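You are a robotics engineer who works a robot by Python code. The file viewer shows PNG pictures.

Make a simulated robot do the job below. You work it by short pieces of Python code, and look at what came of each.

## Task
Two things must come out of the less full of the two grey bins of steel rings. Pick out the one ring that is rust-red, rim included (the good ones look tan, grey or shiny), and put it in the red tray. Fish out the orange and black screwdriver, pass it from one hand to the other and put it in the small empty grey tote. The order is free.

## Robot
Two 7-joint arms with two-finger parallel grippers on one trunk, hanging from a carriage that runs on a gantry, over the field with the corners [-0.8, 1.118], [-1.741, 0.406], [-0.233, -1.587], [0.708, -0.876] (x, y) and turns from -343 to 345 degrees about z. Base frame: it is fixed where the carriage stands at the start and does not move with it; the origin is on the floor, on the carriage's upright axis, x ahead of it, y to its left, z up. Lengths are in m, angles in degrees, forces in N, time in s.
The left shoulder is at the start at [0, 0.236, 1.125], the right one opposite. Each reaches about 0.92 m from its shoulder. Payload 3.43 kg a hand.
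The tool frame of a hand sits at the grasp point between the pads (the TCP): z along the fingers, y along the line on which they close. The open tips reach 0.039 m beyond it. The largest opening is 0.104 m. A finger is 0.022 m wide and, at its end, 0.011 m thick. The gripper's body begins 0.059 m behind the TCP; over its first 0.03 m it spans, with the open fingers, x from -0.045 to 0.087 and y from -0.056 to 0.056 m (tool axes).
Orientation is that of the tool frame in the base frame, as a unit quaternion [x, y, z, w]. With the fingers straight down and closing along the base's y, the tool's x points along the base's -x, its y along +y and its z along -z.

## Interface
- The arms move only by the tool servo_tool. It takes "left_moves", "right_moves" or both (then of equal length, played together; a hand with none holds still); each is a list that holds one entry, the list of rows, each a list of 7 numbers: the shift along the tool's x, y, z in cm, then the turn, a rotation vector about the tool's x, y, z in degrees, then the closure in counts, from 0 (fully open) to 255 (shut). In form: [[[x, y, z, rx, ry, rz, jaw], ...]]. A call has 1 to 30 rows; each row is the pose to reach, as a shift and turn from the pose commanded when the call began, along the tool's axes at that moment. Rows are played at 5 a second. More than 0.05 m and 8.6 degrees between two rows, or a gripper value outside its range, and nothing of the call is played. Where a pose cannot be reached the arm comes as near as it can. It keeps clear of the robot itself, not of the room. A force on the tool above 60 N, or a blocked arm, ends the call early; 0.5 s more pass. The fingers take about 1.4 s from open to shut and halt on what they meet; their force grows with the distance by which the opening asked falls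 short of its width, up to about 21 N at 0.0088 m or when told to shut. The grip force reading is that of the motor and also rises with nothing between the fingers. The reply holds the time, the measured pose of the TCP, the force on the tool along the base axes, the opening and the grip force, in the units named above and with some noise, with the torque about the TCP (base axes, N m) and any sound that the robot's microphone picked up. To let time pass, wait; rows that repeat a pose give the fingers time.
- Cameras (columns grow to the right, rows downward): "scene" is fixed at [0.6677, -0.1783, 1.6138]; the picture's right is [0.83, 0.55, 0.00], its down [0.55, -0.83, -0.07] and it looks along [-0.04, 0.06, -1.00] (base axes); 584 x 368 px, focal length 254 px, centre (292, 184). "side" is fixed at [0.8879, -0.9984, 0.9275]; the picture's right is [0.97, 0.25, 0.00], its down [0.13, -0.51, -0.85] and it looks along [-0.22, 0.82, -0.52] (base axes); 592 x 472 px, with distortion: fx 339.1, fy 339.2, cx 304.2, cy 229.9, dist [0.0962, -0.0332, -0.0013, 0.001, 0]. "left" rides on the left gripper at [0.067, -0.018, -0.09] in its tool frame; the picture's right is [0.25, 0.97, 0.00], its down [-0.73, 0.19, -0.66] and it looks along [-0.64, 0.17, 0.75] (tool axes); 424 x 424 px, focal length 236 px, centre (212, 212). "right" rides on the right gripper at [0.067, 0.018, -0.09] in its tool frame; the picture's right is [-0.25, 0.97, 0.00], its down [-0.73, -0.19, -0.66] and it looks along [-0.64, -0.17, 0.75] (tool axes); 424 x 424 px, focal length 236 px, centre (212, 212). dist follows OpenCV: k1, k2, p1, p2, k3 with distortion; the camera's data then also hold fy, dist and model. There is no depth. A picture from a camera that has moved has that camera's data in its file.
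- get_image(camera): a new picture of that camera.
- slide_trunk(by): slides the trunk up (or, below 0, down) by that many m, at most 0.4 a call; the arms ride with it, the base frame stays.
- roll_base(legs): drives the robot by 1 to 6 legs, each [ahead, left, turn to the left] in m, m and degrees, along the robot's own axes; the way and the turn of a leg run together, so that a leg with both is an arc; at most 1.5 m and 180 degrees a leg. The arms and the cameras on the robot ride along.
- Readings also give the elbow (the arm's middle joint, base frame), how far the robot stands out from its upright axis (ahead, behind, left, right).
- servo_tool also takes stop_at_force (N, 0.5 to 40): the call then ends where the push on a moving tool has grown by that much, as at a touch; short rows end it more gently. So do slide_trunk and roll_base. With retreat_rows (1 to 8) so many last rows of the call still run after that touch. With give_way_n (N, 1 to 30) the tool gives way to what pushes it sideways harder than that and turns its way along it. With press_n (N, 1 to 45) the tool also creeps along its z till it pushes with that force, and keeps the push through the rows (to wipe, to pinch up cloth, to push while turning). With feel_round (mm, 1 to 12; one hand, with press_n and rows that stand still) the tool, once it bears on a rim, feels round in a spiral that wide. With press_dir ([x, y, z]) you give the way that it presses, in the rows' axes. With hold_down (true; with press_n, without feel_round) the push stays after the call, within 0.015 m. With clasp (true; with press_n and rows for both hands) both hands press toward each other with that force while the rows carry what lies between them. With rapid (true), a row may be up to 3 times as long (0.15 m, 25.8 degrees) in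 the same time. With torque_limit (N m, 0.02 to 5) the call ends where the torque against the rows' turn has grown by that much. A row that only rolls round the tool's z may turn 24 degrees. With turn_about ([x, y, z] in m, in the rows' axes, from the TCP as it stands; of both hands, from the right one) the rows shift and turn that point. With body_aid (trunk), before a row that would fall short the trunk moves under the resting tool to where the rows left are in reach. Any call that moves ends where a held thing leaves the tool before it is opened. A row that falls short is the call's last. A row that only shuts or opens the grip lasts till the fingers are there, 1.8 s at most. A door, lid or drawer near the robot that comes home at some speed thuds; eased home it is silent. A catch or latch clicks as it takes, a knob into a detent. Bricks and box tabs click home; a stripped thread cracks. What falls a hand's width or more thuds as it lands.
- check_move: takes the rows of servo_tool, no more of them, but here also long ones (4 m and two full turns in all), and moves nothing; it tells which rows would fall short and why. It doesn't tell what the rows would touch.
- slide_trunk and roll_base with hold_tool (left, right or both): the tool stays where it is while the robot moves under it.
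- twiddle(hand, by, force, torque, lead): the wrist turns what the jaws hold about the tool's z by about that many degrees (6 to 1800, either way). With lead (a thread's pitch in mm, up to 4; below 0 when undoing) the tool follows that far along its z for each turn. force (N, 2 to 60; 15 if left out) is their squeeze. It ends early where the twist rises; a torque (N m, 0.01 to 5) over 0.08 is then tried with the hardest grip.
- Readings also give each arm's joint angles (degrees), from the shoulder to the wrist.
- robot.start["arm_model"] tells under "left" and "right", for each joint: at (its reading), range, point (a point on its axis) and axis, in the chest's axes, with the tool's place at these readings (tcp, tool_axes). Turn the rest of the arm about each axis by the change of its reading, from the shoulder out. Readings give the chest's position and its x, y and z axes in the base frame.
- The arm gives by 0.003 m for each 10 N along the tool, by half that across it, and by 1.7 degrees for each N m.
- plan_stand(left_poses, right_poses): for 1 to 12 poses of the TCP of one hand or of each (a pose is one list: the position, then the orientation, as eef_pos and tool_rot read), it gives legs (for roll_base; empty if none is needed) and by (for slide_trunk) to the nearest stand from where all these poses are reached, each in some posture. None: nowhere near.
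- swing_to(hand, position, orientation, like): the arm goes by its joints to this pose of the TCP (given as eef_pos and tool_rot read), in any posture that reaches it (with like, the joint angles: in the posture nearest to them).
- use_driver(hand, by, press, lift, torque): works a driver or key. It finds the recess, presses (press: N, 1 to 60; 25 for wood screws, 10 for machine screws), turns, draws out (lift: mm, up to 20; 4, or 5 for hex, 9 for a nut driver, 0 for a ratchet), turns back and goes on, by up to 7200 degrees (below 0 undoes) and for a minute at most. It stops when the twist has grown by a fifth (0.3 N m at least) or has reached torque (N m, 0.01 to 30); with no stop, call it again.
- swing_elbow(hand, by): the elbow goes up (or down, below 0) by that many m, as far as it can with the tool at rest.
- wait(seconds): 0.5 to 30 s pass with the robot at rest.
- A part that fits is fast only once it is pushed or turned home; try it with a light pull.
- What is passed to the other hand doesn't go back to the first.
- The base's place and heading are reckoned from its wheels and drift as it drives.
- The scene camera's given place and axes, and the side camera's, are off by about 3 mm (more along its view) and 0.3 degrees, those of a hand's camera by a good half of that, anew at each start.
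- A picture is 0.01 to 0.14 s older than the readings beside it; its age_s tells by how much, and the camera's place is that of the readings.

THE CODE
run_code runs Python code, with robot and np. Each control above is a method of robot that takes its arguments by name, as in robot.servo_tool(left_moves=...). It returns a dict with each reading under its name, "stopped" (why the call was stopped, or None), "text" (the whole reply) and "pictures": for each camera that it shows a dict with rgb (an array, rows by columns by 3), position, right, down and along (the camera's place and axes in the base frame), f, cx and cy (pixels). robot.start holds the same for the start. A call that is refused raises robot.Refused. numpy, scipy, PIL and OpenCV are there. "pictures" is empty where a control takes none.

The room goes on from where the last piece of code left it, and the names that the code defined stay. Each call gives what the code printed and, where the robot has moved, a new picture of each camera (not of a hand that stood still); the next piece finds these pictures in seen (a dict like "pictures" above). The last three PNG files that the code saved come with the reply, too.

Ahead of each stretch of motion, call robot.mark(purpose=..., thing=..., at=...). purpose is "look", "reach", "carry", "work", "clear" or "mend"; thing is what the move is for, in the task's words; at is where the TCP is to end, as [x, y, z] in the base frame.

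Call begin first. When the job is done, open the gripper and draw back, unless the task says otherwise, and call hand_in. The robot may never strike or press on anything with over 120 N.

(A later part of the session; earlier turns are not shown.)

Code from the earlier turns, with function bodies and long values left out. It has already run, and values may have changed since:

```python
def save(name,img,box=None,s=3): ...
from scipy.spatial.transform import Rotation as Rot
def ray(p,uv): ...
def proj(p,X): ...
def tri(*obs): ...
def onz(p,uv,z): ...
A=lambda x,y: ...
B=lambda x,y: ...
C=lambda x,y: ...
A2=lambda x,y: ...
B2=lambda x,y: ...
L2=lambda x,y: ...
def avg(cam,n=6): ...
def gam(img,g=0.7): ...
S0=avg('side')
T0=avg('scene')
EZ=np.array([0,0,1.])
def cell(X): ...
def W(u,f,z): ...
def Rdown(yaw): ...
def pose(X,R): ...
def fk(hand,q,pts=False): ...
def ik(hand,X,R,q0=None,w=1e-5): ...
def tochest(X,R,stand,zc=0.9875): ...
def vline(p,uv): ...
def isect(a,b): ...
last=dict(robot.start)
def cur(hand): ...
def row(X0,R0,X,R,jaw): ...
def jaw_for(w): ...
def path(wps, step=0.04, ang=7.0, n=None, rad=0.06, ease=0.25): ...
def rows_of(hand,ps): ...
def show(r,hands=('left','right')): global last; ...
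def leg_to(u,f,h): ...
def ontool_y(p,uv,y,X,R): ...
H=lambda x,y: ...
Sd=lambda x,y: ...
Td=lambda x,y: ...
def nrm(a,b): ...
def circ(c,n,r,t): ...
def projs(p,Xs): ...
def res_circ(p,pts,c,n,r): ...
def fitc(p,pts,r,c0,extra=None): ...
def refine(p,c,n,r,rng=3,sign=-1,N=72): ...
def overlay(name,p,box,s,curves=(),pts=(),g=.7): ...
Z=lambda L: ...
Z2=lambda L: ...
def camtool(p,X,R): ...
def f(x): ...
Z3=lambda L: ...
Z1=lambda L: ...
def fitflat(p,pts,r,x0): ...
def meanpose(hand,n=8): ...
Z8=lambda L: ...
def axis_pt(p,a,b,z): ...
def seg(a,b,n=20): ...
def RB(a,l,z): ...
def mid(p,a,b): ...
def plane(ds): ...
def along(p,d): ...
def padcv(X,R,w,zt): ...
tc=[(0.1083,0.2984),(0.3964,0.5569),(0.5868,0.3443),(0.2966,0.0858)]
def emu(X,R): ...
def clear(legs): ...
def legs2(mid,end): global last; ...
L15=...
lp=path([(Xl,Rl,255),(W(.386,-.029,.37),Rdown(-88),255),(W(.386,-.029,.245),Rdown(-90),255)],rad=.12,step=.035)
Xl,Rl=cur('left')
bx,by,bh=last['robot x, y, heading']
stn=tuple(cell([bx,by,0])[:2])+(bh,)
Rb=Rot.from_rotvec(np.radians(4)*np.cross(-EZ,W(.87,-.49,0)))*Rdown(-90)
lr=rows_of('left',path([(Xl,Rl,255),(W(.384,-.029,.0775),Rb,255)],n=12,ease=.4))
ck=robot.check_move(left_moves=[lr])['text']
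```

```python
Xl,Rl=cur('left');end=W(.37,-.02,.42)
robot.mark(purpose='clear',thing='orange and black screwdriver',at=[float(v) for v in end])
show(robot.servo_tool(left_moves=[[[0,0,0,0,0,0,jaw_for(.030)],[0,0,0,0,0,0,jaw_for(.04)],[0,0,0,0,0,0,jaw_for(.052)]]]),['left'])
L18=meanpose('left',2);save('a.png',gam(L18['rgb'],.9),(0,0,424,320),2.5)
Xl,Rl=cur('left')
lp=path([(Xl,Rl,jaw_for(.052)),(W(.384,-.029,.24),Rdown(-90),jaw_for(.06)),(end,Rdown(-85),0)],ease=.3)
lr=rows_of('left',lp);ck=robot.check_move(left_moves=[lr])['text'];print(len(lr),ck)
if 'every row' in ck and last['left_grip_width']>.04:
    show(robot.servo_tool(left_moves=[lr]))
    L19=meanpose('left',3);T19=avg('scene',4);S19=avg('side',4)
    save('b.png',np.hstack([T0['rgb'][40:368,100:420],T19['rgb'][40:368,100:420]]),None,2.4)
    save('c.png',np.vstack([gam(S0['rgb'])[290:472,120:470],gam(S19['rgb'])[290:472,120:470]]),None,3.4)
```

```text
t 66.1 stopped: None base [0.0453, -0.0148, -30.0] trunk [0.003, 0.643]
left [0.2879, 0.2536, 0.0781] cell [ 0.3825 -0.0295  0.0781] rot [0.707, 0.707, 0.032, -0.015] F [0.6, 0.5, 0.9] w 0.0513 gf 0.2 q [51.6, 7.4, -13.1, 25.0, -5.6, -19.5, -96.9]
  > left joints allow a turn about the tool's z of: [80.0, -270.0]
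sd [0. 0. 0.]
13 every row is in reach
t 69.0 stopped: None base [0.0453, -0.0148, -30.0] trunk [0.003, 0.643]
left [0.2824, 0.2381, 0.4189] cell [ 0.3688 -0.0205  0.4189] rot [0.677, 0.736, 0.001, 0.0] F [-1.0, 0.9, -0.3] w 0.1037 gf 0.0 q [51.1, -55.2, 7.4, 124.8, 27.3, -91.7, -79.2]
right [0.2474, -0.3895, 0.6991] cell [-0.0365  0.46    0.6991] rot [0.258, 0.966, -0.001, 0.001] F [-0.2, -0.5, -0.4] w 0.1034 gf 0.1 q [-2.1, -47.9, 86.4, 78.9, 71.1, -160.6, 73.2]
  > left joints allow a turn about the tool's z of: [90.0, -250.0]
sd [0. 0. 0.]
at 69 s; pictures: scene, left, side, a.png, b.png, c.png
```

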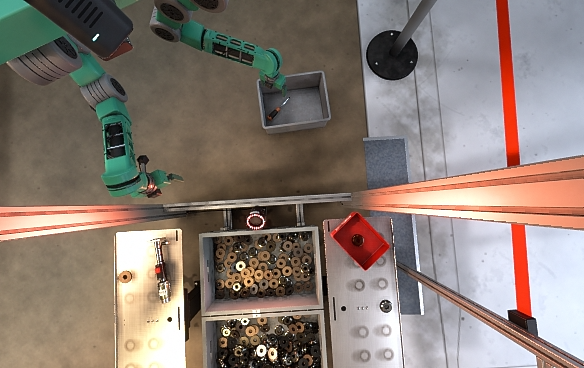

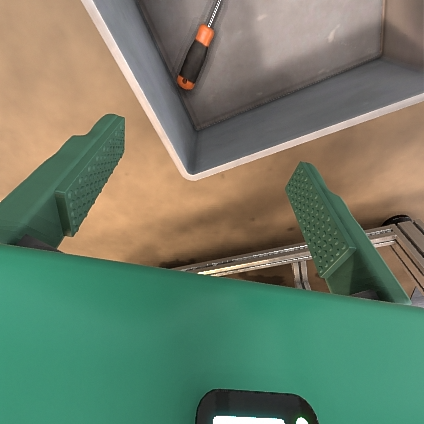

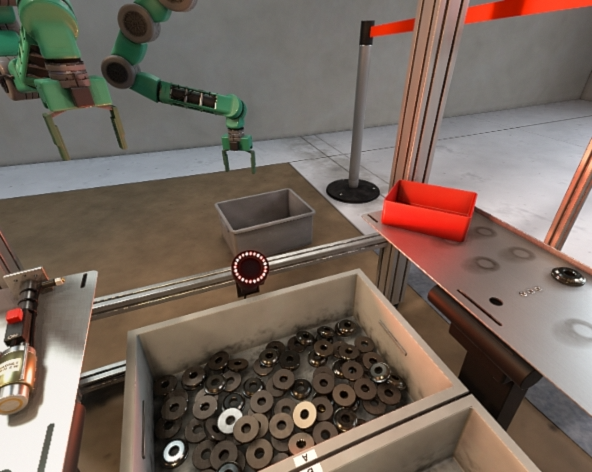

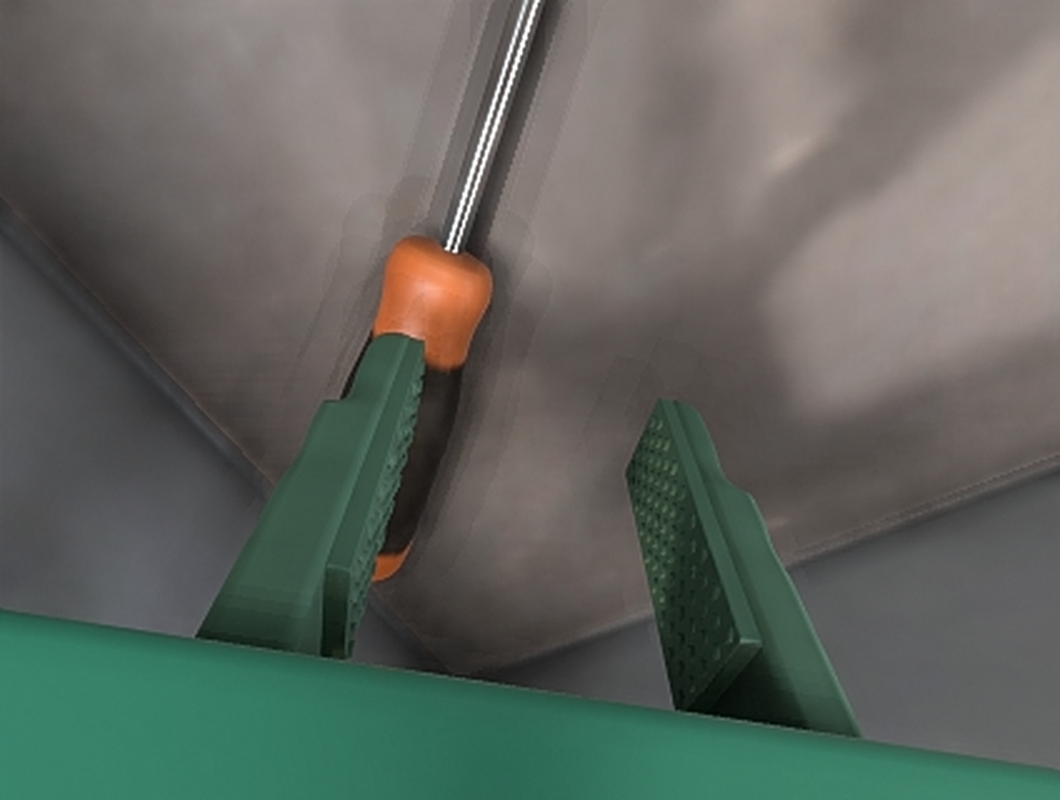

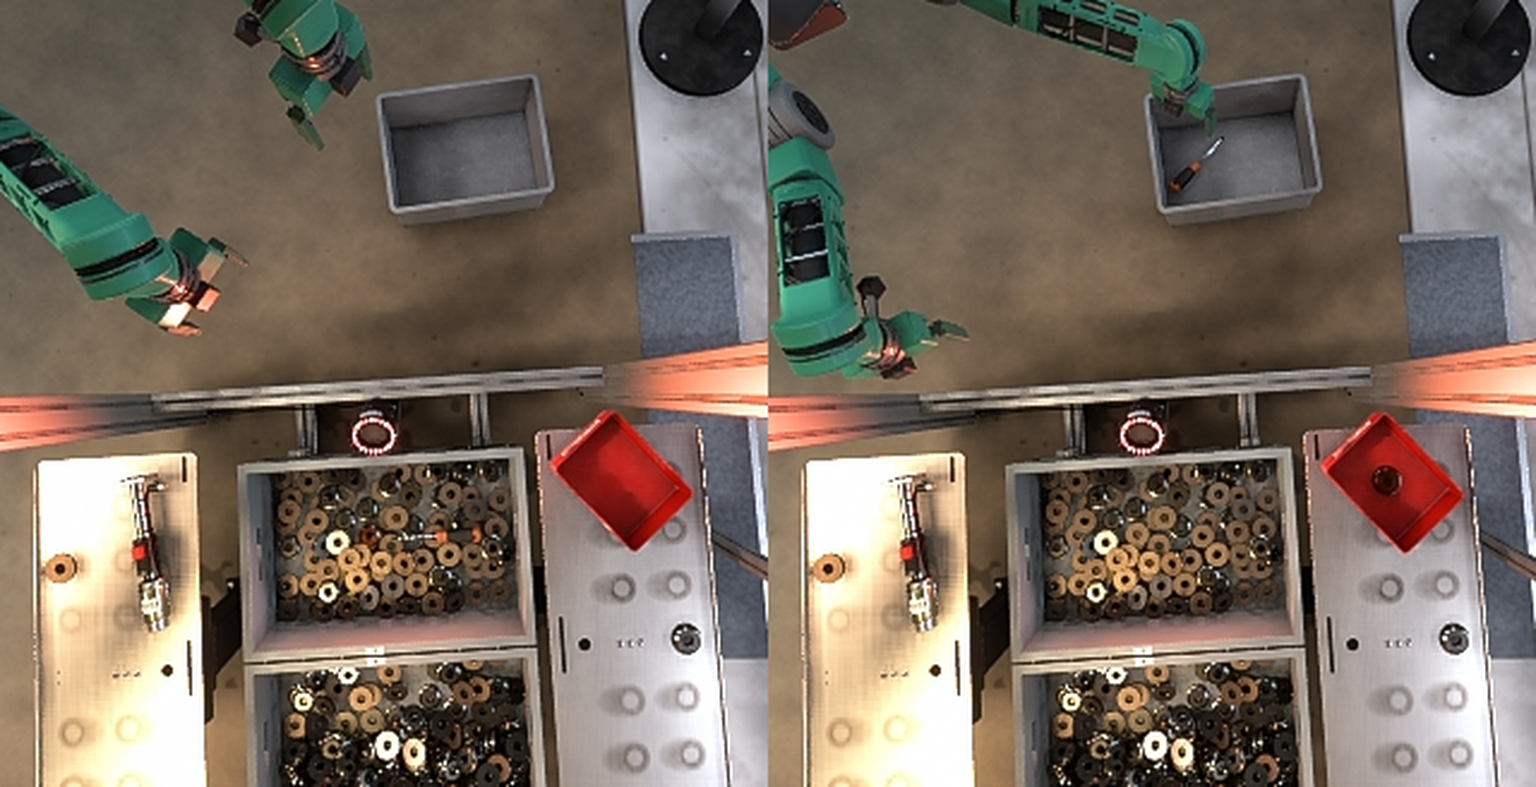

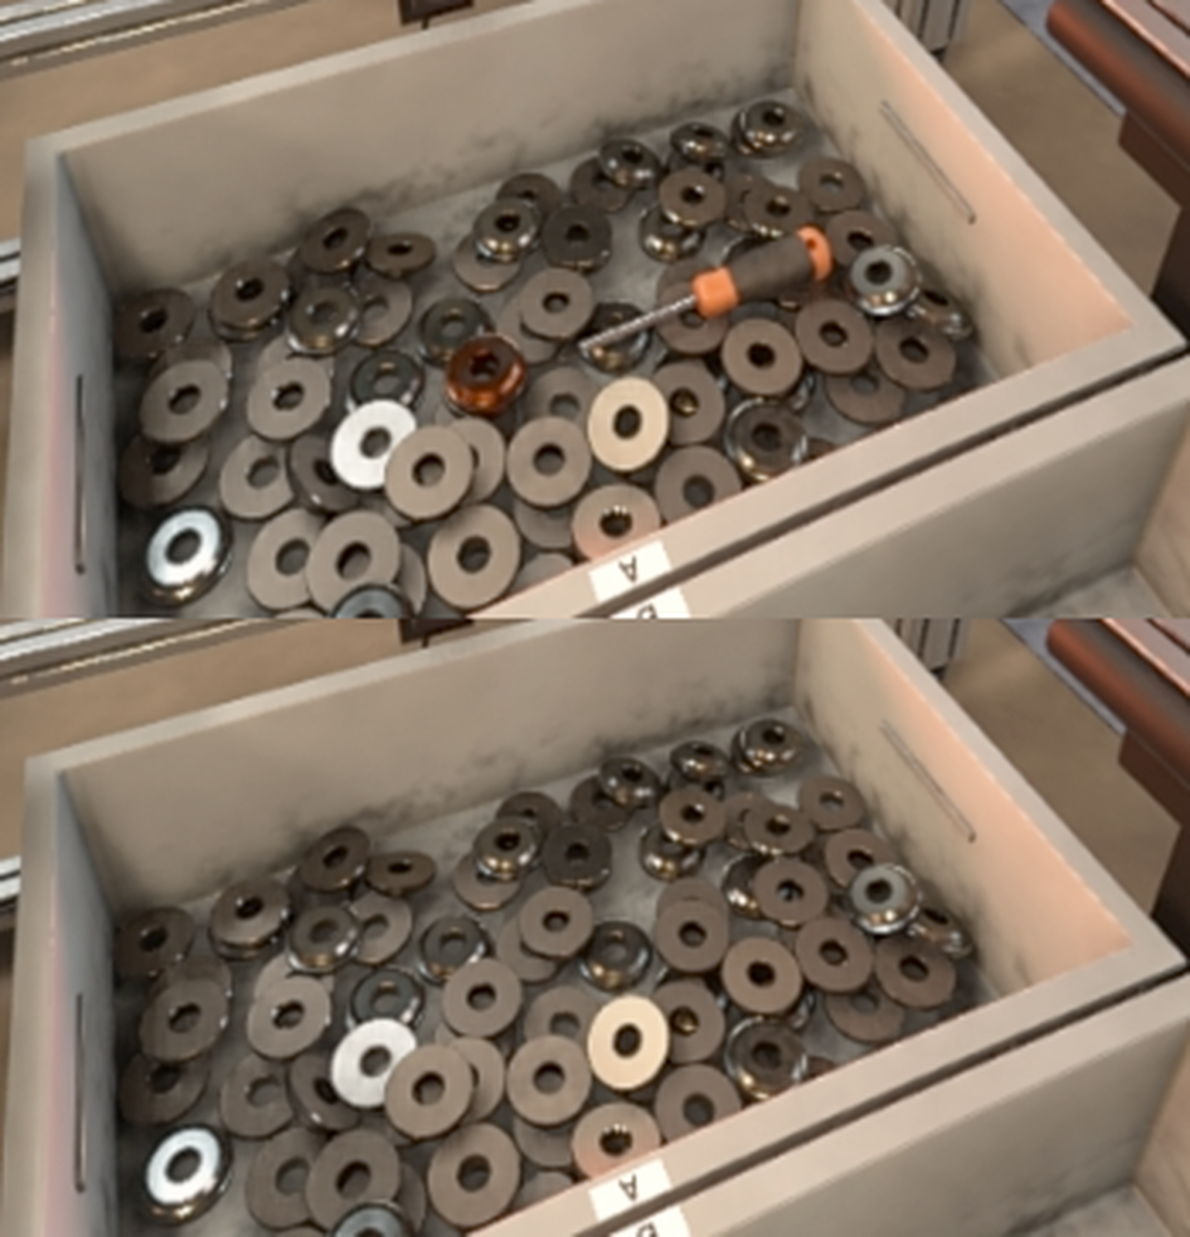

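Request:
hand_in()

```text
Handed in.
```

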